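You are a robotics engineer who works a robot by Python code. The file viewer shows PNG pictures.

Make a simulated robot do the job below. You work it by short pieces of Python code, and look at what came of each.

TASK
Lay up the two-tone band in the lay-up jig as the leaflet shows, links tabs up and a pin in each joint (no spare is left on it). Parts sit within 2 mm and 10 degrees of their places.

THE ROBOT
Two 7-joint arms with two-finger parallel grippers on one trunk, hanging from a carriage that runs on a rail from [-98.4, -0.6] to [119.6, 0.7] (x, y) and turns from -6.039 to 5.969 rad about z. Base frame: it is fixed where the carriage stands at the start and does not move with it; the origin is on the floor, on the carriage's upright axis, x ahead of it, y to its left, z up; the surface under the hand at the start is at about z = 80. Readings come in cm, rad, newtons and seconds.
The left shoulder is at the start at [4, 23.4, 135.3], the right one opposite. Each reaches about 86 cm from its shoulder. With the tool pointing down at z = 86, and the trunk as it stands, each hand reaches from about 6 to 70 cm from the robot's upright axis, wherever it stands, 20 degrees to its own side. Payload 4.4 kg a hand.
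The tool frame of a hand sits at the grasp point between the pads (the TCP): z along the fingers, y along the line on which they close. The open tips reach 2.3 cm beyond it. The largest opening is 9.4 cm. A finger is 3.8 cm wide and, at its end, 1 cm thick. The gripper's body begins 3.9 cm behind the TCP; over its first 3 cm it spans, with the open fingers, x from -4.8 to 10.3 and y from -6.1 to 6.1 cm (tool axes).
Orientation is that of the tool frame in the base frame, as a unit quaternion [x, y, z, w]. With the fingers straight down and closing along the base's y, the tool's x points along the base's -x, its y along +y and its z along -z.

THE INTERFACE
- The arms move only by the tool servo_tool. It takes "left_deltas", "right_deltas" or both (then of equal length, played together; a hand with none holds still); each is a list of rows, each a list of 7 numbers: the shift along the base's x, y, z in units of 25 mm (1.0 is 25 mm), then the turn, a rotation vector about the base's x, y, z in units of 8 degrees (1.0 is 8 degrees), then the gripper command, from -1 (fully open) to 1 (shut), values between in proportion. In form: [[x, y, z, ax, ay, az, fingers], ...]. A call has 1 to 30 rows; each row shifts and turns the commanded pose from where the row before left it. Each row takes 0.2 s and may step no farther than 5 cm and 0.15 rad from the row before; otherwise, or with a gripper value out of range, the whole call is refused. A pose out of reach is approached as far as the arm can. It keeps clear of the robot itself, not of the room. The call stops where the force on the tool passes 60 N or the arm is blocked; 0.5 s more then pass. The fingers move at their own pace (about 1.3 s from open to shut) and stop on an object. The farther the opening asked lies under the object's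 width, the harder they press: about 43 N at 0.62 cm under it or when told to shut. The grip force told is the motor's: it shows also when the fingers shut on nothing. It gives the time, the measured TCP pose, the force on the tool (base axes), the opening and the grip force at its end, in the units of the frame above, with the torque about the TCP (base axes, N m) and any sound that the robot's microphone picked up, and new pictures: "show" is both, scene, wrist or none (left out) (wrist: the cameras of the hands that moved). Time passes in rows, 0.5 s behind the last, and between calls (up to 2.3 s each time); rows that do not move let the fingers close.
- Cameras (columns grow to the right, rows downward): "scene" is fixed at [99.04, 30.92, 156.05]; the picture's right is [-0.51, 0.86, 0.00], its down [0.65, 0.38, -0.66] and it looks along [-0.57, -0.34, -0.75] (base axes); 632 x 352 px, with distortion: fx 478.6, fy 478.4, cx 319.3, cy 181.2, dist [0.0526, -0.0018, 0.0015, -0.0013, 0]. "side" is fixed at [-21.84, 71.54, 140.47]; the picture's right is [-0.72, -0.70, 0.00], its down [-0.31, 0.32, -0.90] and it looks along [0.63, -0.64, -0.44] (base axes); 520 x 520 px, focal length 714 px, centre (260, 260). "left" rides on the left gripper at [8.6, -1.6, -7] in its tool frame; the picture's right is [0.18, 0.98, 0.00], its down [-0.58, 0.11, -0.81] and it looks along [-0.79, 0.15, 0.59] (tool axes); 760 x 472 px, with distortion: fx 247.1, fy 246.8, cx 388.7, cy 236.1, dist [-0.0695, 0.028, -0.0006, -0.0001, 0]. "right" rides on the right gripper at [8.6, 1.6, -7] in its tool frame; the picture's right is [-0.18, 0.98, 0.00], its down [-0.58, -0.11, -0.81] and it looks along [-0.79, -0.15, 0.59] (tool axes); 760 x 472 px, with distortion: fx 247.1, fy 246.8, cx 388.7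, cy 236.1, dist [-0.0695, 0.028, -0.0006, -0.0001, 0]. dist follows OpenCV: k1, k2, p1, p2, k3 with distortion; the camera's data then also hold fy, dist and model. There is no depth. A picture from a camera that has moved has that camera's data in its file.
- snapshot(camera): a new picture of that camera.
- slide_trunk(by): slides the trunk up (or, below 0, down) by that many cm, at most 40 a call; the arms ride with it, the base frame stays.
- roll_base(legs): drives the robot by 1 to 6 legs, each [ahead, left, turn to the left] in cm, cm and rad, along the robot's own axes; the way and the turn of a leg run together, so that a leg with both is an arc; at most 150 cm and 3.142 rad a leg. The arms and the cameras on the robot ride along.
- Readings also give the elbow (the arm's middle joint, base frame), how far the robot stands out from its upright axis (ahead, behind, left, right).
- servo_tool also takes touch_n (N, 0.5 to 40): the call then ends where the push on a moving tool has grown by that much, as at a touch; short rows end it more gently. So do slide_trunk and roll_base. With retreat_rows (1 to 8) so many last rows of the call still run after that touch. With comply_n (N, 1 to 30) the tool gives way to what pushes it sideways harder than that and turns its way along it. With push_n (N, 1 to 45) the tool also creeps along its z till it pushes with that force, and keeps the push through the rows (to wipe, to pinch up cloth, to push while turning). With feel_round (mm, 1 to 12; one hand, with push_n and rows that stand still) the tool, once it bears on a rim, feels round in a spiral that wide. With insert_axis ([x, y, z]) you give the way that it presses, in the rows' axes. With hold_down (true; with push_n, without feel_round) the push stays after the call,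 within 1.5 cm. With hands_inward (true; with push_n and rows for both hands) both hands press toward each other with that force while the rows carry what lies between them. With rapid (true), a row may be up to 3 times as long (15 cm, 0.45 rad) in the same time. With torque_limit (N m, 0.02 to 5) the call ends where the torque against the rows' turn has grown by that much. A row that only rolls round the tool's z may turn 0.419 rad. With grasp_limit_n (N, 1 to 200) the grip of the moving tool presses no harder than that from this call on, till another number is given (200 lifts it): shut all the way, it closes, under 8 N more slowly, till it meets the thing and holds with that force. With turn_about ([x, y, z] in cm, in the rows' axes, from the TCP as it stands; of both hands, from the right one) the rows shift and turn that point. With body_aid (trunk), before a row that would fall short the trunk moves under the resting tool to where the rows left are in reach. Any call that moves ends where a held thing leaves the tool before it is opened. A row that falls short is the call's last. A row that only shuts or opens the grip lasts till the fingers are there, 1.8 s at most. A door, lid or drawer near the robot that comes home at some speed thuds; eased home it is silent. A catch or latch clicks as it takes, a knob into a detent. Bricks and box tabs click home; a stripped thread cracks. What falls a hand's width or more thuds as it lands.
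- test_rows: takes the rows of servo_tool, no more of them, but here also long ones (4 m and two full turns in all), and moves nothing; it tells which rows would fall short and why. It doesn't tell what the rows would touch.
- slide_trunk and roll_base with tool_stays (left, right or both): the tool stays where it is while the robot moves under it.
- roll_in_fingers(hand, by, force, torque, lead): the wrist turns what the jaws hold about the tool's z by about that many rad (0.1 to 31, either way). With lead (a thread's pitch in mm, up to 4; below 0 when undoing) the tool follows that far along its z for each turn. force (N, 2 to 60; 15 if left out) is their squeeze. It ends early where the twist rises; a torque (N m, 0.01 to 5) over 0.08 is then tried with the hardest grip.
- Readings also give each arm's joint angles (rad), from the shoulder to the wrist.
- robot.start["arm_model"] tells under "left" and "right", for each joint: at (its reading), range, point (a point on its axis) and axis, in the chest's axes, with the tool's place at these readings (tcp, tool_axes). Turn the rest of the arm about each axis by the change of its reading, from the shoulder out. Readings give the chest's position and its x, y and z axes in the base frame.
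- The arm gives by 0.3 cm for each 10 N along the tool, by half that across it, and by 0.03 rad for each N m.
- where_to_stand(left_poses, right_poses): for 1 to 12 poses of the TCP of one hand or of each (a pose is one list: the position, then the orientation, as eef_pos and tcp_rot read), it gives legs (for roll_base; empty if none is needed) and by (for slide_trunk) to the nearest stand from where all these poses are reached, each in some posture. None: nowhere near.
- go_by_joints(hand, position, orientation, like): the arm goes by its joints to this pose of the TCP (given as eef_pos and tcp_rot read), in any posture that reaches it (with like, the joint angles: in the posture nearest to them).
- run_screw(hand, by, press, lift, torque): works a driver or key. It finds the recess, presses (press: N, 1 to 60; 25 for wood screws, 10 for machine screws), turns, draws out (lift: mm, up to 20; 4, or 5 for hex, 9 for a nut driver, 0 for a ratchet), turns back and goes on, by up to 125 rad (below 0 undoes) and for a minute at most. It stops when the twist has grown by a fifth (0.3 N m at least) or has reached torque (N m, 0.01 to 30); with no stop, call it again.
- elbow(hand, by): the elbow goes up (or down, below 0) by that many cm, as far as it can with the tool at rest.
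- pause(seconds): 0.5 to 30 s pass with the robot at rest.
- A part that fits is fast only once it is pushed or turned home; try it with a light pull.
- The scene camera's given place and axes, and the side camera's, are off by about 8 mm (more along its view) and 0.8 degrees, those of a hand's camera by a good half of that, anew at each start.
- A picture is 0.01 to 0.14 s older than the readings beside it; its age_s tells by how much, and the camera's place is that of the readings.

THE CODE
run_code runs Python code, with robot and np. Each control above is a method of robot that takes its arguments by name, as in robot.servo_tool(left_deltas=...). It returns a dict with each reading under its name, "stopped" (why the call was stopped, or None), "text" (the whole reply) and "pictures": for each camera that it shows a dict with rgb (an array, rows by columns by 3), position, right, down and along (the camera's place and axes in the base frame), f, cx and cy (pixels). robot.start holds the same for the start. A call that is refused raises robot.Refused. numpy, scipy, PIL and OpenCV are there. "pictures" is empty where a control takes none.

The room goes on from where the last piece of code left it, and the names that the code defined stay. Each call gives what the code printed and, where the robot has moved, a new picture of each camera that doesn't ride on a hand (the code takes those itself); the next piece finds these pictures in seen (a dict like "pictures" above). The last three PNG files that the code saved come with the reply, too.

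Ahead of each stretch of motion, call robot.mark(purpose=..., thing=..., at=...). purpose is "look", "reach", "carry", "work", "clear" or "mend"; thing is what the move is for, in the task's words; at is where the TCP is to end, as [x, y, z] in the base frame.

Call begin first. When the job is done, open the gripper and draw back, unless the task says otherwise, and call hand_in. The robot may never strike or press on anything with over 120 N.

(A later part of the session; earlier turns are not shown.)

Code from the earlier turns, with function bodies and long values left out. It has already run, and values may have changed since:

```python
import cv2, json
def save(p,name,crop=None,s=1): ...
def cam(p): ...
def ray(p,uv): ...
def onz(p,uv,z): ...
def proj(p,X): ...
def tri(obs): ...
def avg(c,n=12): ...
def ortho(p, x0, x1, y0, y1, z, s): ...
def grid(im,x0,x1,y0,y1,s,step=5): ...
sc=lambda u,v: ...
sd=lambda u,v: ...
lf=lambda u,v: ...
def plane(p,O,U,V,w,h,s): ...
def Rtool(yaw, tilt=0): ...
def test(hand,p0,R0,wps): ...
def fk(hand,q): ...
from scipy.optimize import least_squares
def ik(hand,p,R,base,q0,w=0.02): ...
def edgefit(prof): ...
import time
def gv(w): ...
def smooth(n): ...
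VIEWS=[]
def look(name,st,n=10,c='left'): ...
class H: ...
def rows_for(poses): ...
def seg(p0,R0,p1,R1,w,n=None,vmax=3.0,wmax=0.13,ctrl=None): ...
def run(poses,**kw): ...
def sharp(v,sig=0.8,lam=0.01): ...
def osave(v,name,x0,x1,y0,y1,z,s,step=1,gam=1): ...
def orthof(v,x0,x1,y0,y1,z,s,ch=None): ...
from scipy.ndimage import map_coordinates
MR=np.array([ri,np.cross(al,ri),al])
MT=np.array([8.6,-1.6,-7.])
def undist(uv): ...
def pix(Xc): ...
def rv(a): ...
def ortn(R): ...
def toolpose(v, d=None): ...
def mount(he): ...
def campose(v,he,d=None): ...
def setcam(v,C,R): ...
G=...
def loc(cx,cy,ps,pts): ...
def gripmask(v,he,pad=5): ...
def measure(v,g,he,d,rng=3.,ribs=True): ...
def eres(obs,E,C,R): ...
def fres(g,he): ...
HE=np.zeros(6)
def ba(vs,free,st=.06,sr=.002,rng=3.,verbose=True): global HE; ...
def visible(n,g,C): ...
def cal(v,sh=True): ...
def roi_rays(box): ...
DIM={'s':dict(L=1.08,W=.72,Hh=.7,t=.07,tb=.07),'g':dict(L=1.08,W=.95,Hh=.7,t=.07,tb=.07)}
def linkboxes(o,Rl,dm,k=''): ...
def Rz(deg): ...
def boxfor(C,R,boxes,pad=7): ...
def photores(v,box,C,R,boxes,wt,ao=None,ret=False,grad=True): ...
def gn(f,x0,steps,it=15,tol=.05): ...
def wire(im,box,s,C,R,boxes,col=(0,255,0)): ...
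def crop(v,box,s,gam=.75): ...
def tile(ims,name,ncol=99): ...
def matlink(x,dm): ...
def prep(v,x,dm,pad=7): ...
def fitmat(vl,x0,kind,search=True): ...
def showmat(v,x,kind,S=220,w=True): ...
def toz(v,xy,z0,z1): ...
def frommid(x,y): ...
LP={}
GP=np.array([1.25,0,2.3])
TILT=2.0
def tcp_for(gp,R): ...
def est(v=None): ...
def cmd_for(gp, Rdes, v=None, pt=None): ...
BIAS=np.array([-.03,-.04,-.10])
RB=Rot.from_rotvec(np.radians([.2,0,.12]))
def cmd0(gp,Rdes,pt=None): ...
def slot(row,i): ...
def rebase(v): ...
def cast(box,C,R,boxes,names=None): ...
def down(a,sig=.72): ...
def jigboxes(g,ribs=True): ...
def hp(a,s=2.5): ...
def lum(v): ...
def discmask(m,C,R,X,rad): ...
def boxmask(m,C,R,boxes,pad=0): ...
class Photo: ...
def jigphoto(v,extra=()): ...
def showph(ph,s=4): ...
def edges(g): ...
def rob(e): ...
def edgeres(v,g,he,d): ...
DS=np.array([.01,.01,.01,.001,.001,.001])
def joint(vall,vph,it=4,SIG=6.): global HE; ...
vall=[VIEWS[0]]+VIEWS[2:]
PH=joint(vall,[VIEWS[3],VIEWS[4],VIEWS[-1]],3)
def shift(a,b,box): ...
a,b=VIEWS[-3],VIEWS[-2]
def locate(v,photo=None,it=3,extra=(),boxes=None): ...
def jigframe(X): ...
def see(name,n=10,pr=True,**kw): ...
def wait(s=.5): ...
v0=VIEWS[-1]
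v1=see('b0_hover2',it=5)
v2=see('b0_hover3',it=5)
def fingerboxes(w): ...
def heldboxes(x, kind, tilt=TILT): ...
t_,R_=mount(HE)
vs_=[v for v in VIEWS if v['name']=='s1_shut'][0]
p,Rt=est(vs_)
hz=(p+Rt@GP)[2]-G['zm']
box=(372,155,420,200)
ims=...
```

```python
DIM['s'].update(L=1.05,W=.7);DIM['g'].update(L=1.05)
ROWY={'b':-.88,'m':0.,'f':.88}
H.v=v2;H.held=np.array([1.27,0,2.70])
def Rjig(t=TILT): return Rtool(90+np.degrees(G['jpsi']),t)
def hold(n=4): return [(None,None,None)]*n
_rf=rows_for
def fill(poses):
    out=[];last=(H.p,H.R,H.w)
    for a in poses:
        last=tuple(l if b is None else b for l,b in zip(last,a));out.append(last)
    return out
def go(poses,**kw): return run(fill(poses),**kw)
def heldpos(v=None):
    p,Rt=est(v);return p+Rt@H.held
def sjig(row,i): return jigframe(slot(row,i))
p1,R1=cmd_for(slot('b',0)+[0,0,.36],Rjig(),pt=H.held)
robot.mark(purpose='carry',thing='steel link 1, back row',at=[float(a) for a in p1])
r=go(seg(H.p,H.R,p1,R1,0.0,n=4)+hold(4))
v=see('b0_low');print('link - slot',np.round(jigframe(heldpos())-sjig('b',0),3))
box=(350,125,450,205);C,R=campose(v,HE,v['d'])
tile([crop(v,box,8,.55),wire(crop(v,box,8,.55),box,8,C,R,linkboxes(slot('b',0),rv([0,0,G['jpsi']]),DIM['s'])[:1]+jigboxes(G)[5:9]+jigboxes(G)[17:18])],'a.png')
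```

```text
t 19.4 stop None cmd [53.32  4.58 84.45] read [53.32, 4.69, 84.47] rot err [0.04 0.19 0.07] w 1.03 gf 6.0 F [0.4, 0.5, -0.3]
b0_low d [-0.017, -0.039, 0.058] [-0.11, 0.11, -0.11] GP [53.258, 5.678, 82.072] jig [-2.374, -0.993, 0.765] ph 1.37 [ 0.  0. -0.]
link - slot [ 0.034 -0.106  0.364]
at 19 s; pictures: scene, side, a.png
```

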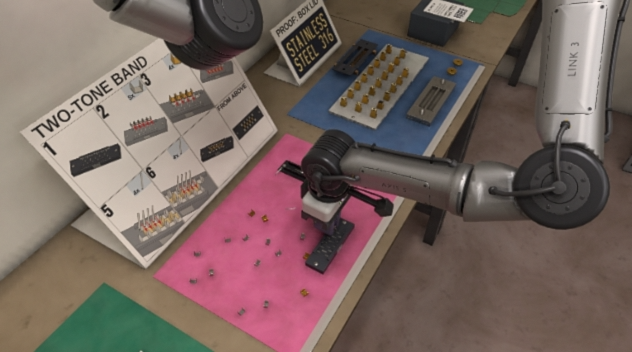

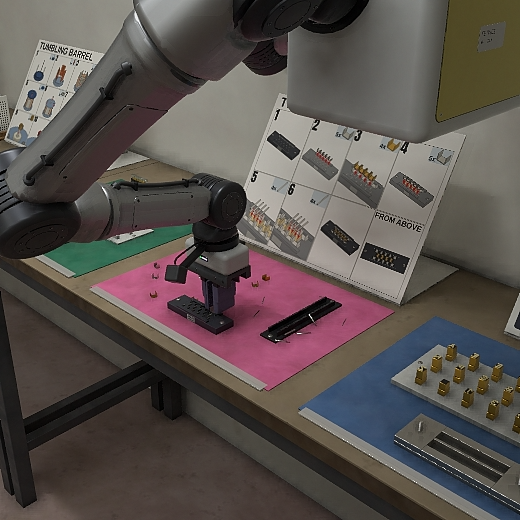

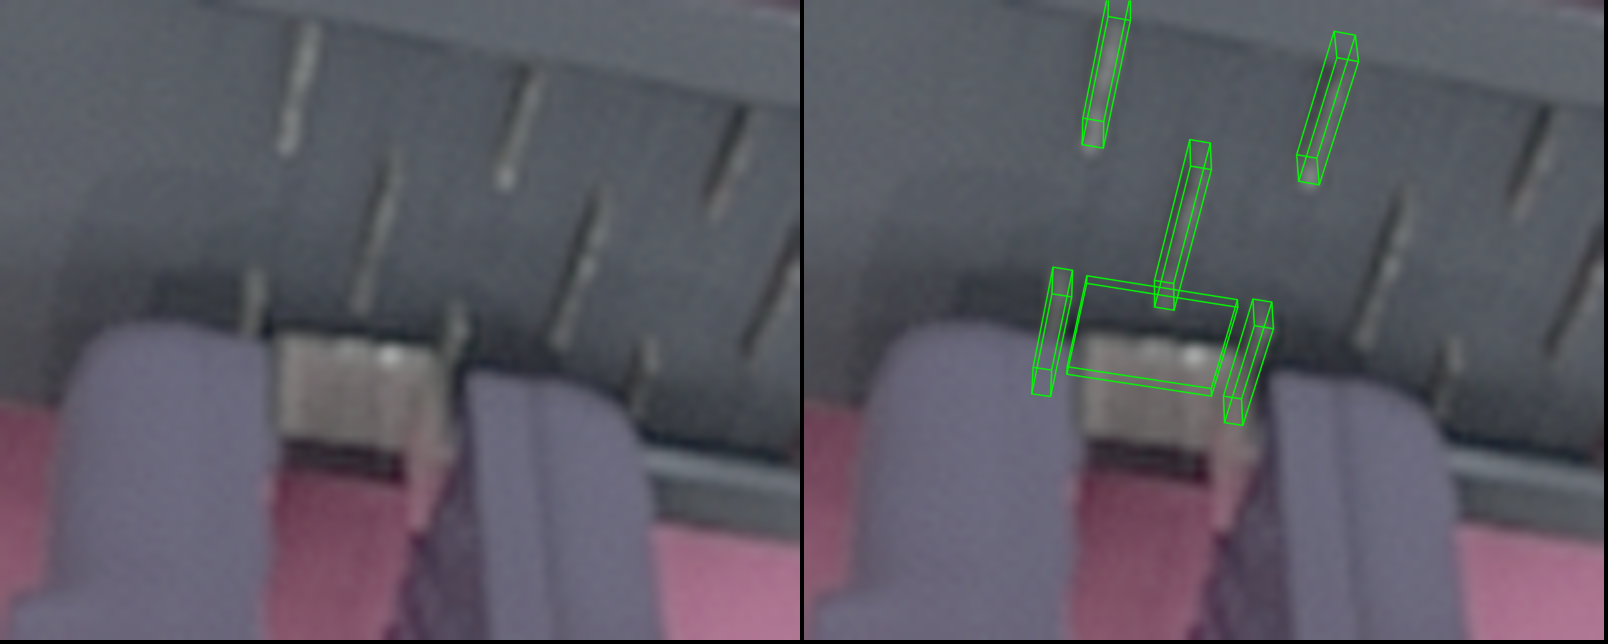

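```python
p1,R1=cmd_for(slot('b',0)+[0,0,.27],Rjig(),pt=H.held)
R1=H.R;p1=H.p+slot('b',0)+[0,0,.27]-heldpos()
print(np.round(p1-H.p,3),H.st['left_joint angles'])
robot.mark(purpose='carry',thing='steel link 1, back row',at=[float(a) for a in p1])
r=go(seg(H.p,H.R,p1,R1,0.0,n=2)+hold(4));print(H.st['left_joint angles'],H.st['chest position'],H.st['robot x, y, heading'])
v=see('b0_low2');print('link - slot',np.round(jigframe(heldpos())-sjig('b',0),3))
wait(.5);v=see('b0_low3');print('link - slot',np.round(jigframe(heldpos())-sjig('b',0),3))
```

```text
[-0.034  0.106 -0.094] [0.766, 0.431, -1.695, 1.824, 0.733, -1.328, -0.03]
t 20.7 stop None cmd [53.28  4.69 84.36] read [53.16, 4.71, 84.29] rot err [0.04 0.19 0.07] w 1.03 gf 5.8 F [0.2, -0.7, 0.2]
[0.764, 0.433, -1.696, 1.822, 0.731, -1.325, -0.031] [21.78, 0.25, 135.5] [21.95, 0.22, -0.001]
b0_low2 d [-0.038, -0.013, 0.004] [-0.13, 0.11, -0.09] GP [53.202, 5.809, 81.923] jig [-2.429, -0.861, 0.616] ph 1.42 [-0.001  0.     0.   ]
link - slot [-0.021  0.026  0.216]
b0_low3 d [-0.041, -0.012, 0.004] [-0.15, 0.11, -0.09] GP [53.199, 5.809, 81.923] jig [-2.432, -0.861, 0.616] ph 1.43 [-0.001  0.     0.   ]
link - slot [-0.025  0.026  0.216]
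at 21 s; pictures: scene, side
```

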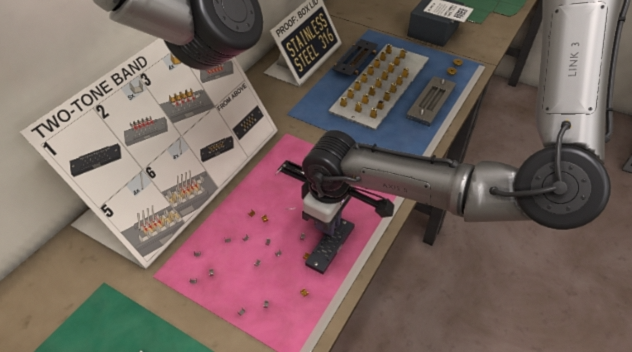

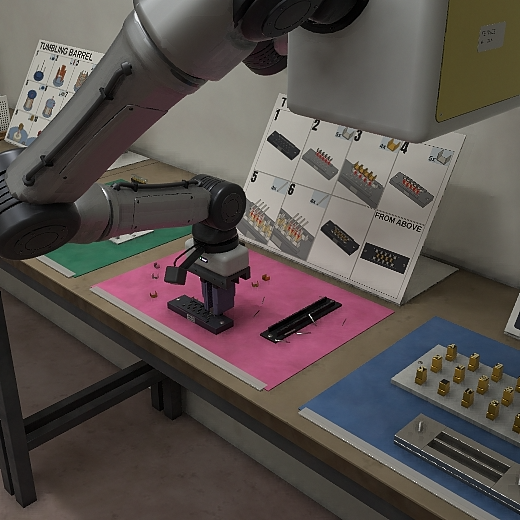

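```python
def resync(name,**kw):
    # after a stop the commanded pose is unknown: take it from the picture
    H.p=np.array(H.st['left_eef_pos'])-np.array([0,.08,0])
    v=see(name,it=5,**kw);p,Rt=est(v);H.p=p-BIAS;v['cmd']=(H.p.copy(),H.R);return v
p0=H.p.copy();ps=[(p0+np.array([.015,-.015,0])*min(1,k/1)+[0,0,-.05*k],H.R,0.) for k in range(1,8)]
robot.mark(purpose='carry',thing='steel link 1, back row',at=[float(a) for a in p0+[0,0,-.22]])
r=go(ps,touch_n=2.0);print(r['text'][:300])
stopped=r['stopped']
r=wait(.6);print(r['left_ft_force'],r['left_eef_pos'])
v=resync('b0_touch') if stopped else see('b0_touch')
print('link - slot',np.round(jigframe(heldpos())-sjig('b',0),3),'held shift',shift(VIEWS[-2],v,(386,168,404,182)))
box=(350,125,450,205);C,R=campose(v,HE,v['d'])
tile([crop(v,box,8,.55),wire(crop(v,box,8,.55),box,8,C,R,linkboxes(slot('b',0),rv([0,0,G['jpsi']]),DIM['s']))],'a.png')
```

```text
t 23.0 stop stopped in row 7 (left hand): the force on the tool changed by as much as was asked; the commanded pose now lies on the row's line, as far along as the tool got cmd [53.3   4.67 84.01] read [53.14, 4.74, 84.01] rot err [0.04 0.19 0.07] w 1.03 gf 5.7 F [-0.4, 0.1, 1.0]
t: 23.0
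left_eef_pos: [53.14, 4.74, 84.01]
left_tcp_rot: [0.705, 0.709, -0.013, 0.01]
left_ft_force: [-0.4, 0.1, 1.0]
left_ft_torque: [-0.01, 0.0, -0.01]
left_width: 1.03
left_grasp_force: 5.7
left_joint angles: [0.763, 0.431, -1.696, 1.815, 0.728, -1.321, -0.033]
left_elbow: [50.15, 36.12, 109.37]

[-0.3, 0.4, 0.6] [53.14, 4.74, 84.01]
b0_touch d [0.053, 0.025, 0.143] [-0.01, -0.03, -0.05] GP [53.155, 5.826, 81.716] jig [-2.476, -0.845, 0.409] ph 1.67 [0.002 0.001 0.002]
link - slot [-0.067  0.043  0.009] held shift [0.12 0.09 0.85]
at 24 s; pictures: scene, side, a.png
```

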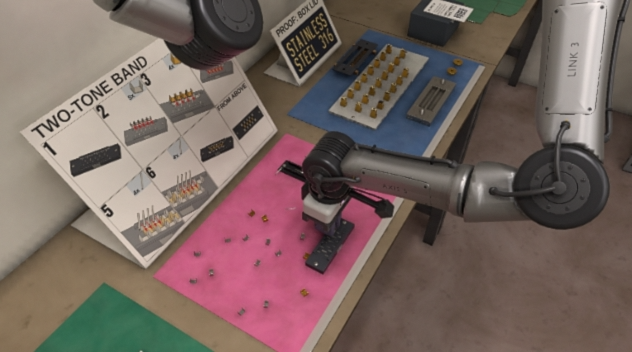

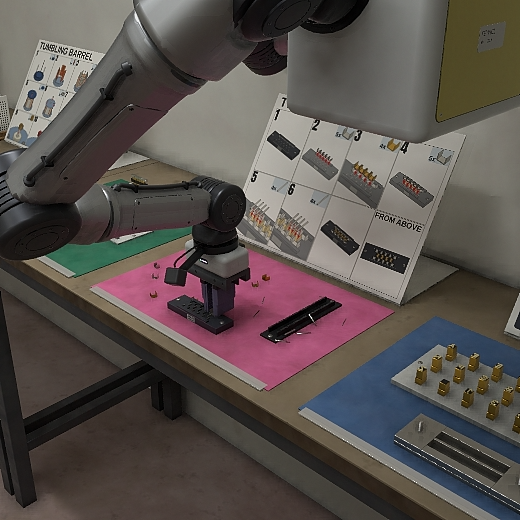

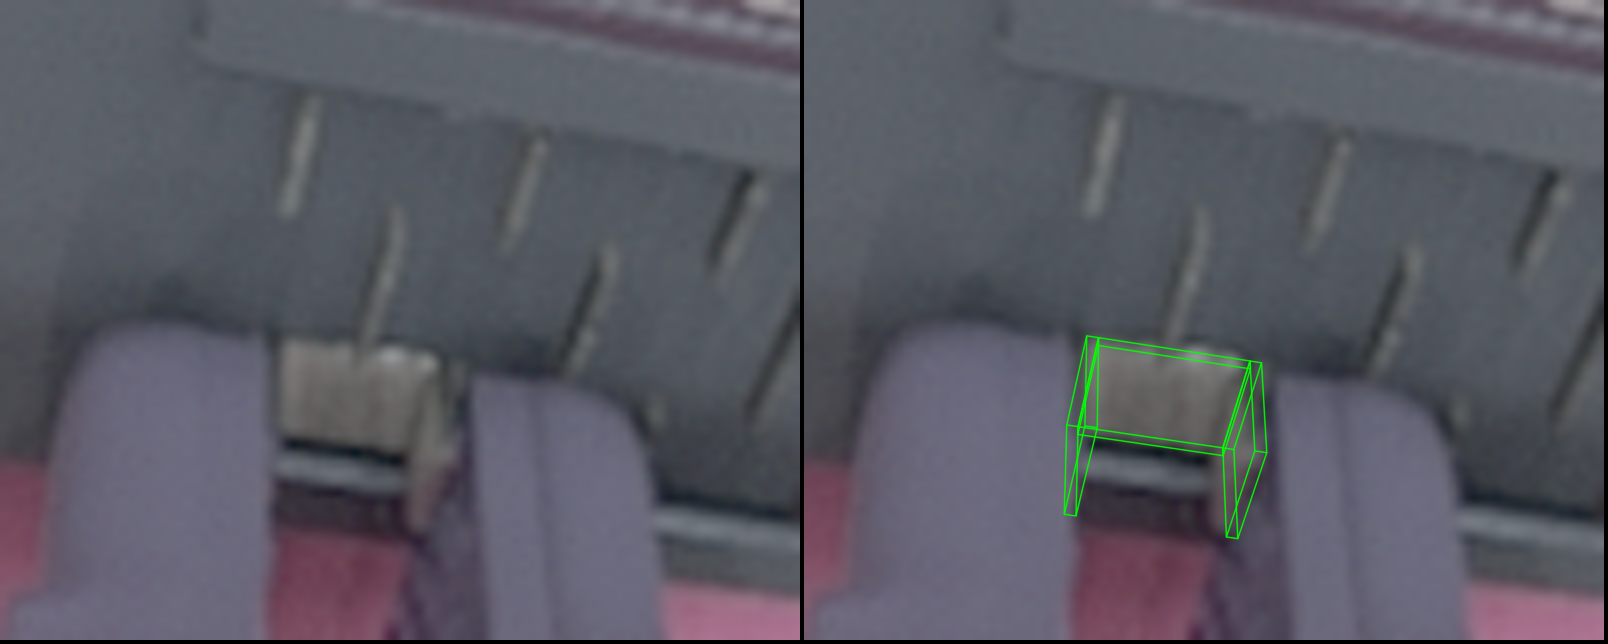

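```python
locate(v,it=6);print(np.round(jigframe(heldpos())-sjig('b',0),3),v['ph']);p,Rt=est(v);H.p=p-BIAS;v['cmd']=(H.p.copy(),H.R)
def hover_pose(n,h=1.3,flip=0):
    x=LP[n];return cmd0([x[0],x[1],G['zm']+h],Rtool(90+x[2]+flip,TILT))
robot.mark(purpose='clear',thing='steel link 1, back row',at=[float(a) for a in H.p])
r=go([(None,None,1.7)])
v=see('b0_open')
p1,R1=hover_pose('s2')
robot.mark(purpose='reach',thing='second steel link',at=[float(a) for a in p1])
up=H.p+[0,0,.9]
r=go([(H.p+[0,0,.3],H.R,1.7),(up,H.R,1.7)]+seg(up,H.R,p1,R1,1.7,vmax=1.6,ctrl=[up+[0,0,1.5],p1+[0,0,3]])+hold(4))
v2=see('s2_hover',photo=False)
x,e=fitmat([v2],LP['s2'],'s',False);LP['s2']=x;p,Rt=est();print(x,e,'link-GP',np.round(np.r_[x[:2],G['zm']]-p-Rt@GP,3))
tile([crop(v,box,6,.55),crop(v2,(230,0,530,200),3),showmat(v2,x,'s',300)],'a.png',2)
```

```text
[-0.017  0.032 -0.005] 1.46
t 24.3 stop None cmd [53.25  4.67 84.14] read [53.13, 4.74, 84.02] rot err [0.04 0.19 0.07] w 1.71 gf 0.1 F [-0.5, 0.6, 0.3]
b0_open d [-0.002, 0.004, -0.0] [-0.08, 0.09, -0.1] GP [53.204, 5.816, 81.7] jig [-2.428, -0.855, 0.393] ph 1.58 [0. 0. 0.]
t 27.4 stop None cmd [57.18  0.15 83.88] read [57.08, 0.06, 83.84] rot err [-0.33 -0.03  0.02] w 1.71 gf 0.2 F [-0.7, 0.9, 0.6]
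s2_hover d [-0.014, -0.018, 0.012] [-0.29, 0.17, 0.06] GP [56.793, 1.2, 81.449] jig [1.139, -5.488, 0.142] ph None 
[56.85353091  1.2632314  20.88848919] 1.7632387650024353 link-GP [ 0.06   0.063 -1.307]
at 27 s; pictures: scene, side, a.png
```

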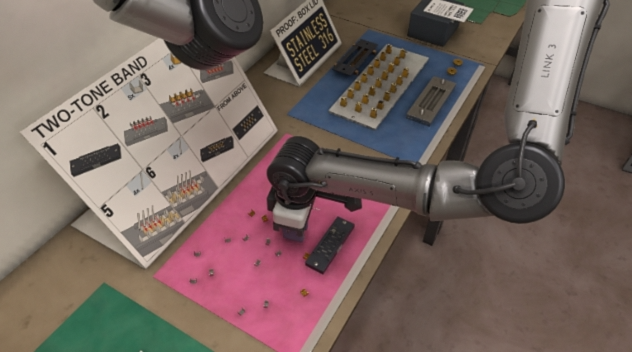

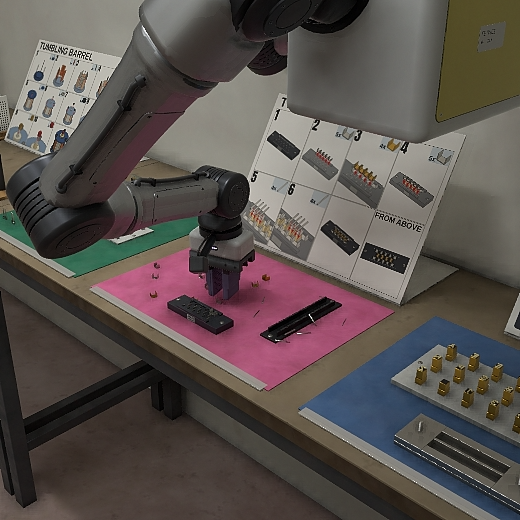

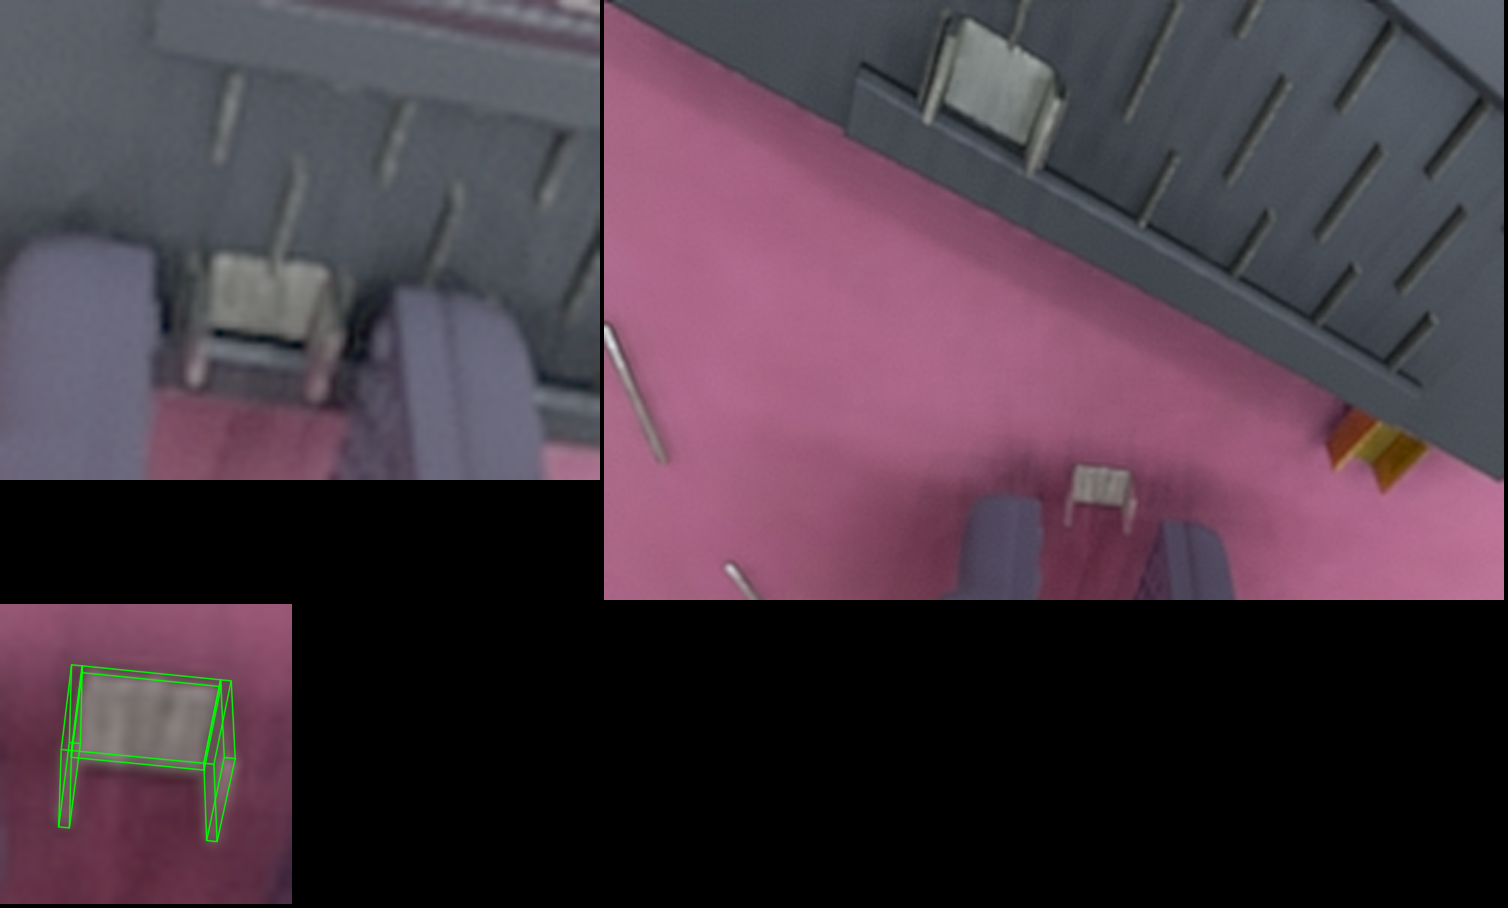

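```python
PLACED={('b',0):np.array([-.02,.03,0.])}   # dx, dy, dyaw
def placedboxes(key,x=None,dm=None):
    x=PLACED[key] if x is None else x;Rj=rv([0,0,G['jpsi']]);Rl=Rj@Rz(x[2]);o=slot(*key)+Rj@[x[0],x[1],0]
    if len(x)>3: o=o+[0,0,x[3]];Rl=Rl@rv(np.radians([x[4],x[5],0]))
    return linkboxes(o,Rl,dm or DIM['g' if key[0]=='m' else 's'],key)
def allplaced(v=None): return [b for k in (v['placed'] if v is not None and 'placed' in v else PLACED) for b in placedboxes(k)]
for v in VIEWS[:-2]: v['placed']=[]
for v in VIEWS[-2:]: v['placed']=[('b',0)]
_jp=jigphoto
def jigphoto(v,extra=()):
    v.setdefault('placed',list(PLACED))
    return _jp(v,[(c,R,np.array(h)+.1,t) for c,R,h,t in allplaced(v)]+list(extra)+v.get('extra',[]))
def locate(v,photo=None,it=12,**kw):
    v.setdefault('placed',list(PLACED))
    if 'raw' not in v:
        pc,Rc=v['cmd'];Rt=(RB*Rc).as_matrix();v['raw']=(MR@Rt.T,pc+BIAS+Rt@MT);v['d']=np.zeros(6)
    def small(d): return np.r_[d[:3]/.05,d[3:]/.003,edgeres(v,G,HE,d)]
    for g_ in(4,2):
        if v.get('ph') and g_==4: continue
        v['obs']=measure(v,G,HE,v['d'],g_)
        if not v.get('ph'): v['d']=least_squares(small,v['d'],x_scale=DS).x
    C,R=campose(v,HE,v['d']);J0=np.array([G['jx'],G['jy'],G['jz']]);uv=pix((J0[None]-C)@R.T)[0]
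    if photo is None: photo=(15<uv[1]<260) and (60<uv[0]<700) and np.linalg.norm(C-J0)<22
    if not photo: return v
    d=v['d'];ph=jigphoto(v);B=jigboxes(G);big=True
    for k in range(it):
        r=small(d);J=np.stack([(small(d+e)-r)/1e-6 for e in np.eye(6)*1e-6],1);A=J.T@J;b=J.T@r
        r=ph.solve(*campose(v,HE,d),B)
        if big: Jv=ph.perp(np.stack([(ph.render(*campose(v,HE,d+e),B)-ph.render(*campose(v,HE,d-e),B))/(2*e.sum()) for e in np.diag(DS)],1).astype(float))/6
        w=1/(1+(r/8)**2);A+=(Jv*w[:,None]).T@Jv;b+=(Jv*w[:,None]).T@r/6;st=-np.linalg.solve(A,b);m=np.abs(st/DS).max();big=m>.5
        d=d+st*(1.5 if m>.15 else 1)
        if m<.05: break
    v['d']=d;v['ph']=(round(float(r.std()),2),k);H.ph=ph
    return v
byname=lambda n:[v for v in VIEWS if v['name']==n][-1]
t0=time.time();locate(v2,True);print(np.round(v2['d'],3),v2['ph'],time.time()-t0)
vall=[VIEWS[0],VIEWS[2]]+[byname(n) for n in['mid','h1','s1_shut','b0_hover3','b0_low','b0_low3','s2_hover']]
PH=joint(vall,[byname(n) for n in['h1','b0_hover3','s2_hover']],3)
```

```text
[-0.071 -0.006 -0.004 -0.009  0.001 -0.002] (2.03, 5) 27.76934838294983
0 [1.33, 1.39, 2.02]
1 [1.33, 1.39, 2.0]
2 [1.34, 1.39, 1.99]
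start [-0.008, -0.113, -0.133, 0.001, 0.001, 0.0] {'mx1': -0.0, 'my0': 0.08, 'ys': -0.08}
rolled [-0.023, 0.002, -0.011, 0.0, 0.0, -0.001] {'mx1': -0.02, 'my0': 0.02, 'ys': -0.0}
mid [0.016, 0.087, 0.031, 0.002, 0.001, 0.002] {'mx1': -0.05, 'my0': -0.01, 'ys': 0.07}
h1 [0.032, -0.041, -0.025, 0.003, -0.003, 0.0] {'mx0': -0.0, 'mx1': -0.0, 'my0': -0.0}
s1_shut [0.023, -0.016, -0.068, 0.001, 0.0, 0.001] {'mx0': -0.04, 'mx1': 0.02, 'my0': -0.14}
b0_hover3 [-0.018, 0.068, 0.056, -0.002, -0.002, -0.0] {'mx0': -0.04, 'mx1': 0.11, 'ys': -0.03}
b0_low [-0.013, -0.04, 0.045, 0.0, 0.001, -0.001] {'mx0': -0.02, 'mx1': 0.01, 'ys': 0.01}
b0_low3 [-0.012, -0.017, -0.004, 0.001, 0.001, -0.001] {'mx0': -0.02, 'mx1': -0.01, 'ys': 0.01}
s2_hover [-0.025, -0.022, -0.011, -0.007, 0.001, -0.002] {'mx1': -0.1, 'my0': 0.01}
HE [0.2309, -0.0609, 0.296, 0.0004, -0.0034, 0.0005] [0.0331, 0.0135, 0.0298, 0.0008, 0.0009, 0.0007]
{'jx': (55.667, 0.023), 'jy': (6.677, 0.034), 'jpsi': (0.005, 0.0), 'ja': (5.992, 0.003), 'jb': (1.889, 0.002), 'jz': (81.309, 0.032), 'zm': (80.141, 0.032), 'ch': (0.05, 0.002), 'ra_': (3.594, 0.004), 'ri': (1.27, 0.001), 'ro': (1.772, 0.002), 'rh_': (0.163, 0.003), 'rt': (0.098, 0.002), 'rz': (0.268, 0.003), 'mw': (0.485, 0.003), 'oi': (0.529, 0.003), 'lw': (0.921, 0.004), 'pitch': (1.201, 0.001), 'mx0': (34.267, 0.027), 'mx1': (77.219, 0.03), 'my0': (-17.31, 0.043), 'ys': (12.306, 0.034), 'psi': (0.006, 0.001), 'pw': (1.786, 0.02), 'pg': (0.108, 0.01)}
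at 27 s; pictures: none, as the robot has not moved
```

```python
vo=byname('b0_open');locate(vo,True);print(vo['ph'])
def prepj(v,key,pad=5):
    C,R=campose(v,HE,v['d']);box=boxfor(C,R,placedboxes(key),pad);wt=1.-gripmask(v,HE,2)[box[1]:box[3],box[0]:box[2]];return v,box,C,R,wt
pr=[prepj(v,('b',0)) for v in(vo,v2)];JB=jigboxes(G)
def f(x):
    dm=dict(L=x[3],W=x[4],Hh=x[5],t=x[6],tb=x[6]);b=placedboxes(('b',0),x[:3],dm)
    return np.concatenate([photores(v,box,C,R,JB+b,wt) for v,box,C,R,wt in pr])
x,e=gn(f,[-.02,.03,0,1.04,.7,.77,.07],[.01,.01,1,.015,.015,.015,.01],20);print(np.round(x,3),e)
dm=dict(L=x[3],W=x[4],Hh=x[5],t=x[6],tb=x[6]);ims=[]
for v,box,C,R,wt in pr:
    s=400/(box[3]-box[1]);ims+=[crop(v,box,s,.6),wire(crop(v,box,s,.6),box,s,C,R,placedboxes(('b',0),x[:3],dm))]
tile(ims,'a.png')
for n,vl in [('s1',['s1_down']),('s2',['s1_down']),('s2',['s2_hover'])]:
    pr=[prep(byname(i),LP[n],DIM['s']) for i in vl]
    def f(x):
        dm=dict(L=x[3],W=x[4],Hh=x[5],t=x[6],tb=x[6]);b,ao=matlink(x[:3],dm)
        return np.concatenate([photores(v,box,C,R,b,wt,ao) for v,box,C,R,wt in pr])
    x,e=gn(f,list(LP[n])+[1.04,.7,.77,.07],[.015,.015,1.5,.02,.02,.02,.01],20);print(n,np.round(x,3).tolist(),e)
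```

```text
(1.41, 6)
[-0.01   0.098  1.049  1.043  0.685  0.876  0.103] 3.0915419727276836
s1 [53.685, -1.323, -2.063, 1.023, 0.713, 0.874, 0.069] 2.3206854806559605
s2 [56.785, 1.28, 20.665, 1.132, 0.715, 0.837, 0.115] 2.9860001420580926
s2 [56.805, 1.317, 21.396, 1.142, 0.718, 0.846, 0.14] 1.577103005367171
at 27 s; pictures: a.png
```

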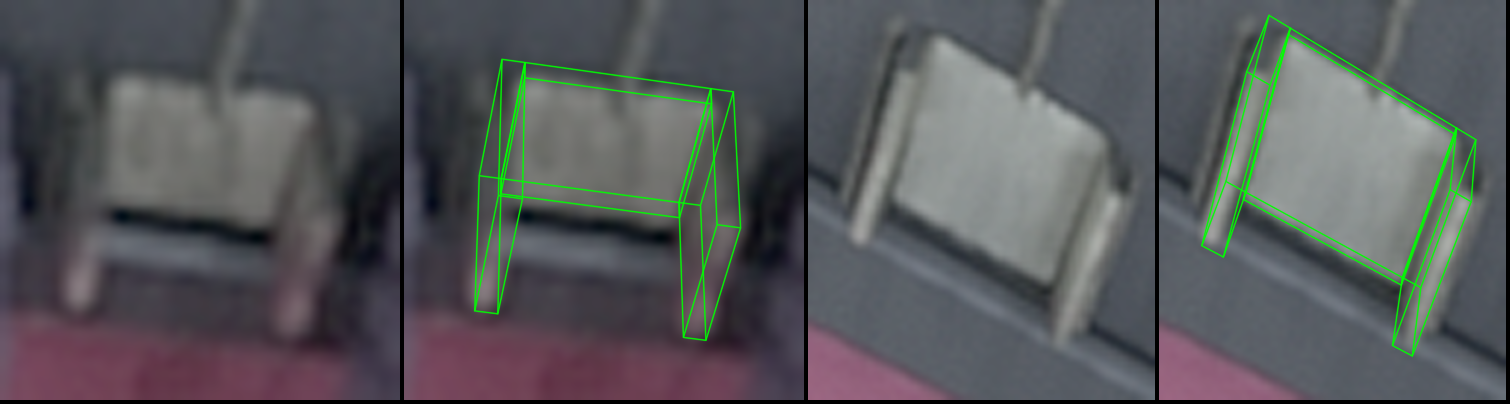

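```python
def sideview(v,x0,y0,z0,yaw,S=300):
    # picture mapped on the horizontal plane of the link's underside, link axes, +-1.3 cm
    q=setcam(v,*campose(v,HE,v['d']));q['rgb']=(255*(sharp(v)['rgb']/255.)**.7).astype(np.uint8);Rl=Rz(yaw)
    im=plane(q,np.array([x0,y0,z0])+Rl@[-.8,.6,0],Rl[:,0],-Rl[:,1],1.6,2.0,S)
    for y in np.arange(-1.4,.61,.1): cv2.line(im,(0,int((.6-y)*S)),(14 if abs(y*2-round(y*2))>.01 else 30,int((.6-y)*S)),(255,255,0),1)
    C=q['position'];c=Rl.T@(C-[x0,y0,z0]);print(v['name'],'cam in link axes',np.round(c,2))
    return im
s=slot('b',0)
tile([sideview(byname('s1_down'),53.685,-1.35,G['zm'],-2.),sideview(vo,s[0],s[1],s[2],.3),sideview(v2,s[0],s[1],s[2],.3)],'a.png')
```

```text
s1_down cam in link axes [-1.5   7.89  9.19]
b0_open cam in link axes [-1.67  7.88  9.16]
s2_hover cam in link axes [-0.28  2.57  8.8 ]
at 27 s; pictures: a.png
```

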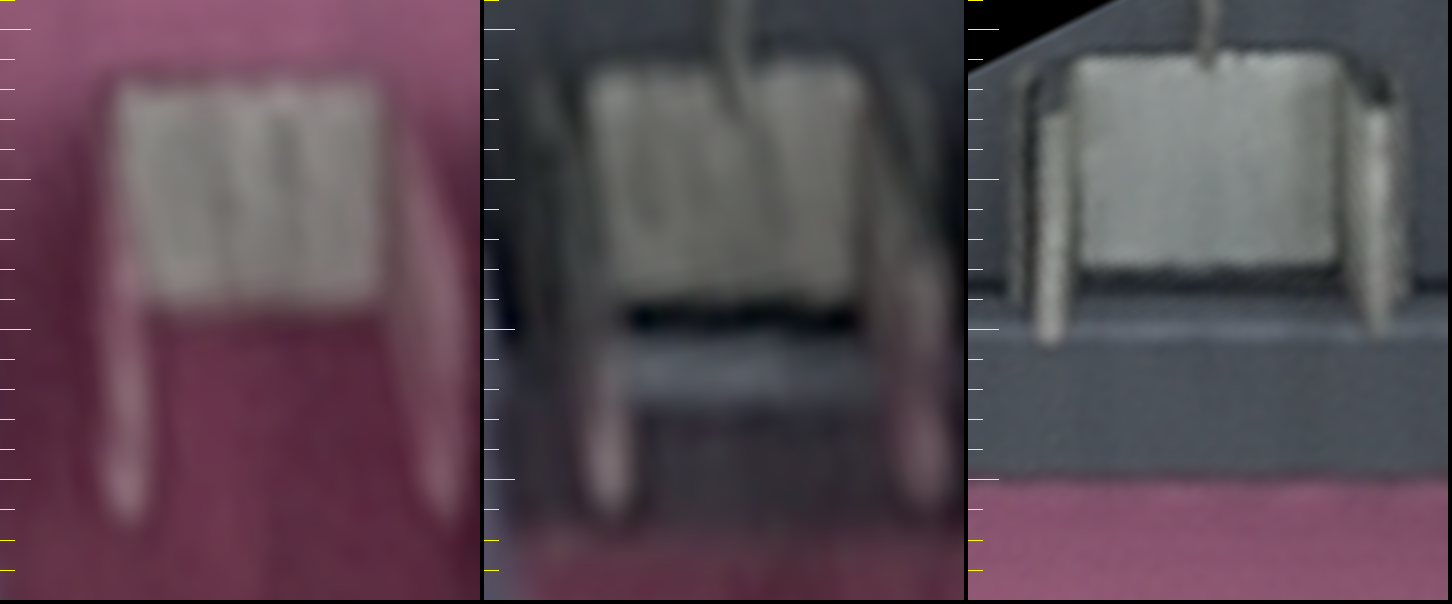

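```python
for k in'sg': DIM[k].update(L=1.04,Hh=.86,t=.09,tb=.15)
DIM['s']['W']=.68;DIM['g']['W']=.88
HB=(372,152,422,204)
def fitheld(v,kind,hz,x0=1.27,bgb=None):
    t_,R_=mount(HE);wt=np.ones((HB[3]-HB[1],HB[2]-HB[0]));FB=fingerboxes(v['w']);B=[]
    if bgb is not None:
        p,Rt=est(v);B=[(Rt.T@(c-p),Rt.T@Rb,h,t) for c,Rb,h,t in bgb]
    f=lambda x:photores(v,HB,t_,R_,B+FB+heldboxes([x[0],x[1],2.3+hz,0],kind),wt)
    return min([gn(f,[x0+dx,0],[.012,.012]) for dx in(-.06,.06)],key=lambda a:a[1])
def showheld(v,kind,x,hz,s=6):
    t_,R_=mount(HE);return [crop(v,HB,s),wire(crop(v,HB,s),HB,s,t_,R_,heldboxes([x[0],x[1],2.3+hz,0],kind))]
ims=[]
for n in['s1_shut','b0_hover3','b0_touch']:
    v=byname(n);x,e=fitheld(v,'s',.40,bgb=jigboxes(G) if n[0]=='b' else None);print(n,x,e);ims+=showheld(v,'s',x,.4,4)[1:]
vt=byname('b0_touch');locate(vt,True);p,Rt=est(vt);print('touch: link-slot',jigframe(p+Rt@[x[0],0,2.7])-sjig('b',0))
vs_=byname('s1_shut');p,Rt=est(vs_);print('hz at grip',(p+Rt@GP)[2]-G['zm'])
pr=[prepj(v,('b',0)) for v in(vo,v2)];JB=jigboxes(G)
for v,box,C,R,wt in pr: print(gn(lambda x:photores(v,box,C,R,JB+placedboxes(('b',0),x),wt),[-.02,.06,0],[.01,.01,1]))
H.v=v2;x,e=fitmat([v2],LP['s2'],'s',False);LP['s2']=x;p,Rt=est();print(x,e,'link-GP',np.round(np.r_[x[:2],G['zm']]-p-Rt@GP,3))
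p1,R1=cmd_for([x[0],x[1],G['zm']+.63],Rtool(90+x[2],TILT))
robot.mark(purpose='reach',thing='second steel link',at=[float(a) for a in p1])
r=go(seg(H.p,H.R,p1,R1,1.7,n=3)+hold(3))
v=see('s2_down');x,e=fitmat([v],LP['s2'],'s',False);p,Rt=est();print(x,e,'link-GP',np.round(np.r_[x[:2],G['zm']]-p-Rt@GP,3))
tile(ims+[showmat(v,x,'s',210)],'a.png')
```

```text
s1_shut [ 1.34488309 -0.01523194] 3.093234833232759
b0_hover3 [ 1.29307733 -0.02507138] 1.743262231264243
b0_touch [ 1.33788991 -0.03736082] 1.8842449014298142
touch: link-slot [-0.00470934  0.09955289 -0.01877976]
hz at grip 0.38854957219281516
(array([-0.04273628,  0.13934734,  1.22619955]), np.float64(1.6593866961819852))
(array([-0.00892499,  0.11099768,  0.83272049]), np.float64(3.5177621579001808))
[56.81601639  1.3179591  20.95081824] 1.8260539727001586 link-GP [ 0.026  0.125 -1.283]
t 28.7 stop None cmd [57.29  0.29 83.22] read [57.25, 0.19, 82.99] rot err [ 0.   -0.06 -0.01] w 1.71 gf 0.1 F [-0.1, 0.7, 0.1]
s2_down d [0.013, -0.045, -0.07] [-0.27, -0.06, -0.27] GP [56.86, 1.301, 80.713] jig [1.166, -5.382, -0.596] ph (1.91, 8) 
[56.79690936  1.30586186 20.12026196] 1.5183186865173055 link-GP [-0.063  0.005 -0.573]
at 29 s; pictures: scene, side, a.png
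```

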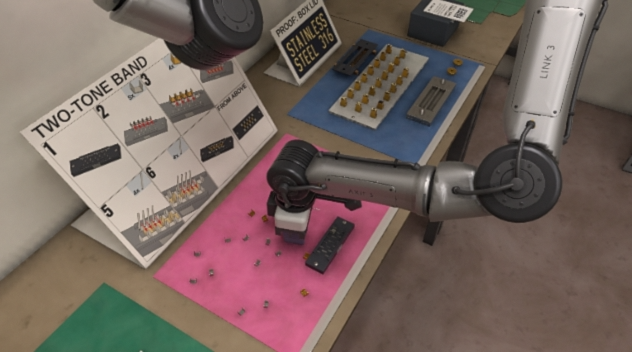

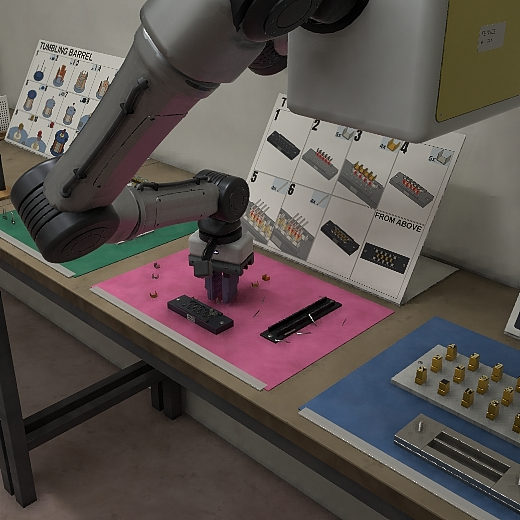

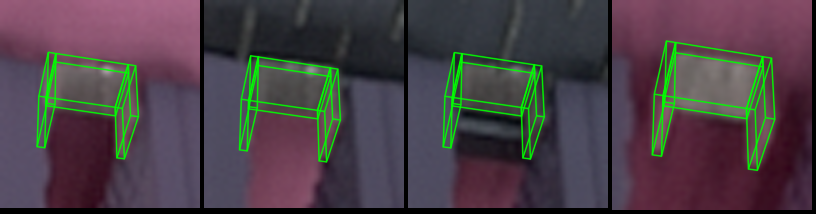

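```python
PLACED[('b',0)]=np.array([-.015,.115,.5])
def grip(n,kind,thing):
    vd=H.v;p,Rt=est(vd);xl=LP[n];pre=Rt.T@(np.r_[xl[:2],G['zm']]-p)
    robot.mark(purpose='reach',thing=thing,at=[float(a) for a in H.p])
    go([(None,None,0.)],grasp_limit_n=4)
    v=see(n+'_shut',photo=bool(vd.get('ph')) and False)
    sh=shift(vd,v,(120,20,330,140)),shift(vd,v,(470,20,680,140))
    H.hz=pre[2]-2.3;x,e=fitheld(v,kind,H.hz,pre[0]);H.held=np.array([x[0],0,pre[2]]);H.kind=kind;H.vs=v
    print('before closing',np.round(pre,3),'held fit',np.round(x,3),round(e,2),'world shift',sh)
    return v,x
def carry(key,thing,h=1.4,top=None):
    s=slot(*key);p1,R1=cmd0(s+[0,.04,h-H.hz],Rjig(),H.held)
    robot.mark(purpose='carry',thing=thing,at=[float(a) for a in p1])
    zt=max(p1[2],H.p[2]+1)+1.6 if top is None else top
    up=H.p+[0,0,.5]
    go([(H.p+[0,0,.15],H.R,0.),(up,H.R,0.)]+seg(up,H.R,p1,R1,0.,vmax=2.4,ctrl=[np.r_[up[:2],zt+1],np.r_[p1[:2],zt]])+hold(5))
    v=see('%s%d_hover'%key);x,e=fitheld(v,H.kind,H.hz,H.held[0],jigboxes(G)+allplaced())
    print('held fit',np.round(x,3),round(e,2),'link-slot',np.round(jigframe(heldpos())-sjig(*key),3));return v,x
vs_,xs=grip('s2','s','second steel link')
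if .95<H.st['left_width']<1.1:
    v,x=carry(('b',1),'steel link 2, back row')
    tile(showheld(vs_,'s',xs,H.hz)+showheld(v,'s',x,H.hz),'a.png')
```

```text
t 30.7 stop None cmd [57.29  0.29 83.22] read [57.25, 0.19, 82.98] rot err [ 0.   -0.06 -0.01] w 1.05 gf 5.2 F [-0.2, 0.4, 0.2]
s2_shut d [-0.009, 0.006, -0.042] [-0.04, 0.04, 0.01] GP [56.829, 1.36, 80.747] jig [1.135, -5.323, -0.562] ph None 
before closing [ 1.301 -0.037  2.871] held fit [ 1.262 -0.003] 2.35 world shift (array([-0.03, -0.03,  1.  ]), array([ 0.17, -0.11,  1.01]))
t 33.2 stop None cmd [54.51  4.71 85.15] read [54.39, 4.84, 85.04] rot err [ 0.01 -0.08  0.07] w 1.06 gf 5.8 F [-0.5, -0.4, -0.4]
b1_hover d [0.015, 0.033, -0.001] [-0.1, -0.15, -0.06] GP [54.492, 5.868, 82.707] jig [-1.179, -0.804, 1.398] ph (1.31, 4) 
held fit [ 1.285 -0.01 ] 1.69 link-slot [0.024 0.068 0.826]
at 33 s; pictures: scene, side, a.png
```

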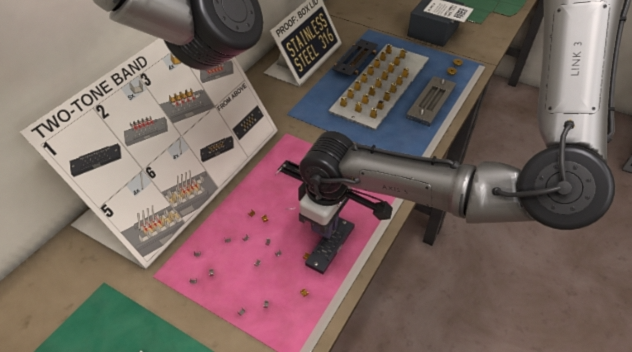

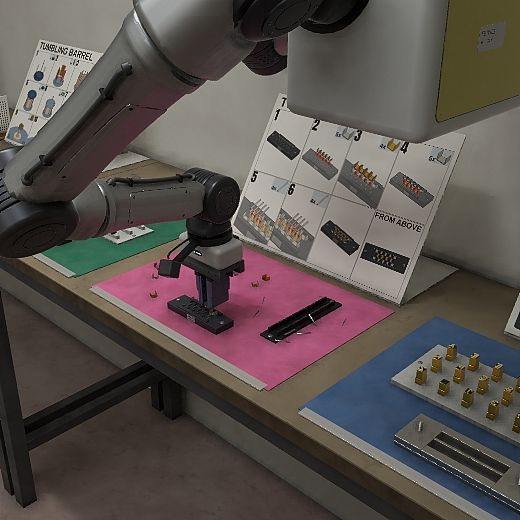

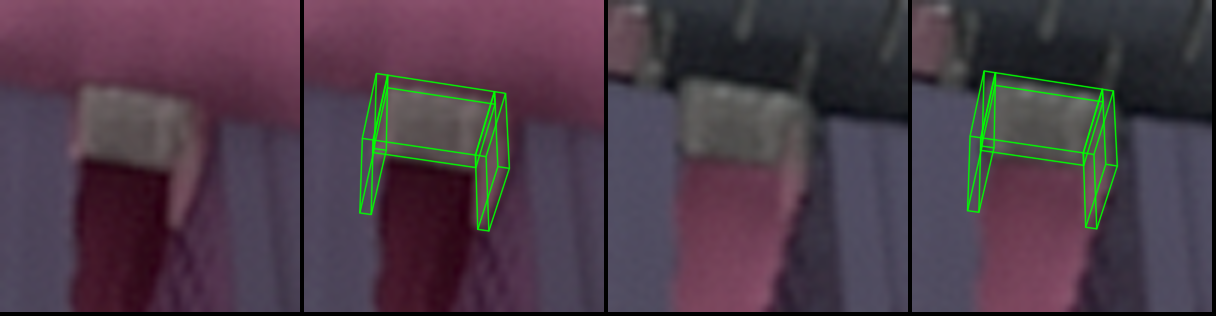

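```python
H.held[0]=1.28
dl=slot('b',1)+[0,.04,1.12-H.hz]-heldpos();print(np.round(dl,3))
p0=H.p+dl
robot.mark(purpose='carry',thing='steel link 2, back row',at=[float(a) for a in p0+[0,0,-.25]])
r=go(seg(H.p,H.R,p0,H.R,0.,n=2)+[(p0+[0,0,-.05*k],H.R,0.) for k in range(1,10)],touch_n=1.6)
stopped=r['stopped'];r=wait(.6);print(r['left_ft_force'])
v=resync('b1_touch') if stopped else see('b1_touch')
locate(v,True);p,Rt=est(v);H.p=p-BIAS;v['cmd']=(H.p.copy(),H.R)
print('GP',np.round(jigframe(p+Rt@GP),3),'link - slot',np.round(jigframe(heldpos())-sjig('b',1),3),'held shift',shift(VIEWS[-2],v,(386,166,404,180)),v['ph'])
box=(340,125,450,205);C,R=campose(v,HE,v['d'])
tile([crop(v,box,7,.55)],'a.png')
```

```text
[-0.023 -0.045 -0.277]
t 35.4 stop stopped in row 8 (left hand): the force on the tool changed by as much as was asked; the commanded pose now lies on the row's line, as far along as the tool got cmd [54.48  4.66 84.42] read [54.24, 4.72, 84.56] rot err [ 0.01 -0.08  0.07] w 1.06 gf 5.8 F [-0.3, -0.8, 0.7]
[-0.1, 0.7, 0.3]
b1_touch d [0.261, 0.04, 0.073] [-0.03, -0.13, -0.07] GP [54.471, 5.818, 82.19] jig [-1.2, -0.853, 0.881] ph (1.49, 4) 
GP [-1.2   -0.854  0.877] link - slot [0.003 0.034 0.305] held shift [0.01 0.37 0.86] (1.35, 4)
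at 36 s; pictures: scene, side, a.png
```

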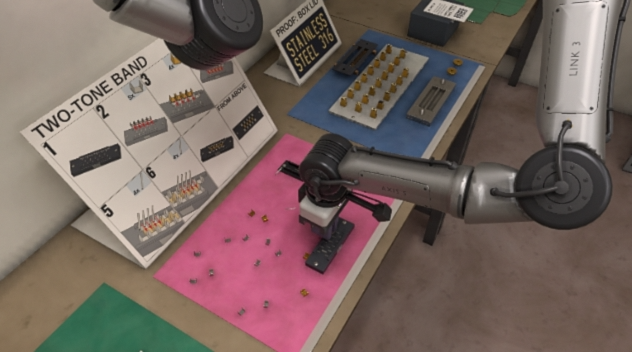

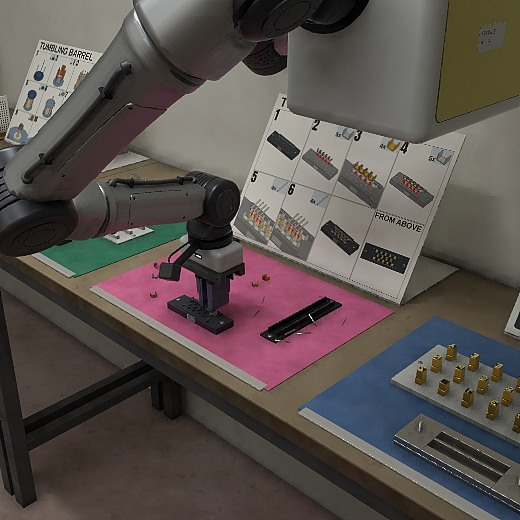

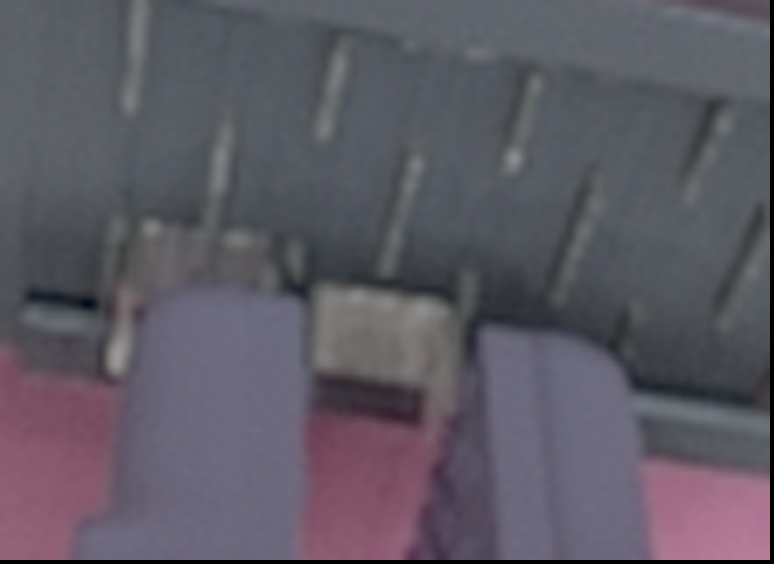

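```python
def fitplaced(key,vl,x0=None):
    JB=jigboxes(G)+[b for k in PLACED if k!=key for b in placedboxes(k)];PLACED.setdefault(key,np.array([0,.04,0.]))
    pr=[prepj(v,key) for v in vl]
    f=lambda x:np.concatenate([photores(v,box,C,R,JB+placedboxes(key,x),wt) for v,box,C,R,wt in pr])
    x,e=gn(f,PLACED[key] if x0 is None else x0,[.01,.01,1]);PLACED[key]=x;return np.round(x,3),round(e,2)
def showplaced(v,key,s=7):
    C,R=campose(v,HE,v['d']);box=boxfor(C,R,placedboxes(key),16)
    return [crop(v,box,s,.6),wire(crop(v,box,s,.6),box,s,C,R,placedboxes(key))]
robot.mark(purpose='clear',thing='steel link 2, back row',at=[float(a) for a in H.p+[0,0,.04]])
r=go([(H.p+[0,0,.04],H.R,0.)]+hold(3))
v=see('b1_rel');off=jigframe(heldpos())-sjig('b',1);print('link - slot',np.round(off,3))
if abs(off[0])<.03 and abs(off[1]-.04)<.05:
    r=go([(None,None,1.6)]+hold(1));PLACED[('b',1)]=np.array([0,.04,0.])
    v=see('b1_open');print(fitplaced(('b',1),[v]))
    tile(showplaced(v,('b',1)),'a.png')
```

```text
t 36.9 stop None cmd [54.5   4.69 84.67] read [54.24, 4.73, 84.56] rot err [ 0.01 -0.08  0.07] w 1.06 gf 5.7 F [1.0, -0.1, 0.4]
b1_rel d [0.001, 0.0, -0.041] [-0.15, -0.16, -0.06] GP [54.473, 5.816, 82.185] jig [-1.198, -0.856, 0.875] ph (1.34, 6) 
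link - slot [0.005 0.033 0.303]
t 37.9 stop None cmd [54.5   4.69 84.67] read [54.24, 4.73, 84.56] rot err [ 0.01 -0.08  0.07] w 1.62 gf 0.1 F [0.1, -0.2, 0.3]
b1_open d [-0.002, 0.0, -0.038] [-0.13, -0.14, -0.06] GP [54.469, 5.816, 82.188] jig [-1.202, -0.855, 0.878] ph (1.34, 5) 
(array([-0.009,  0.074,  1.349]), np.float64(1.51))
at 38 s; pictures: scene, side, a.png
```

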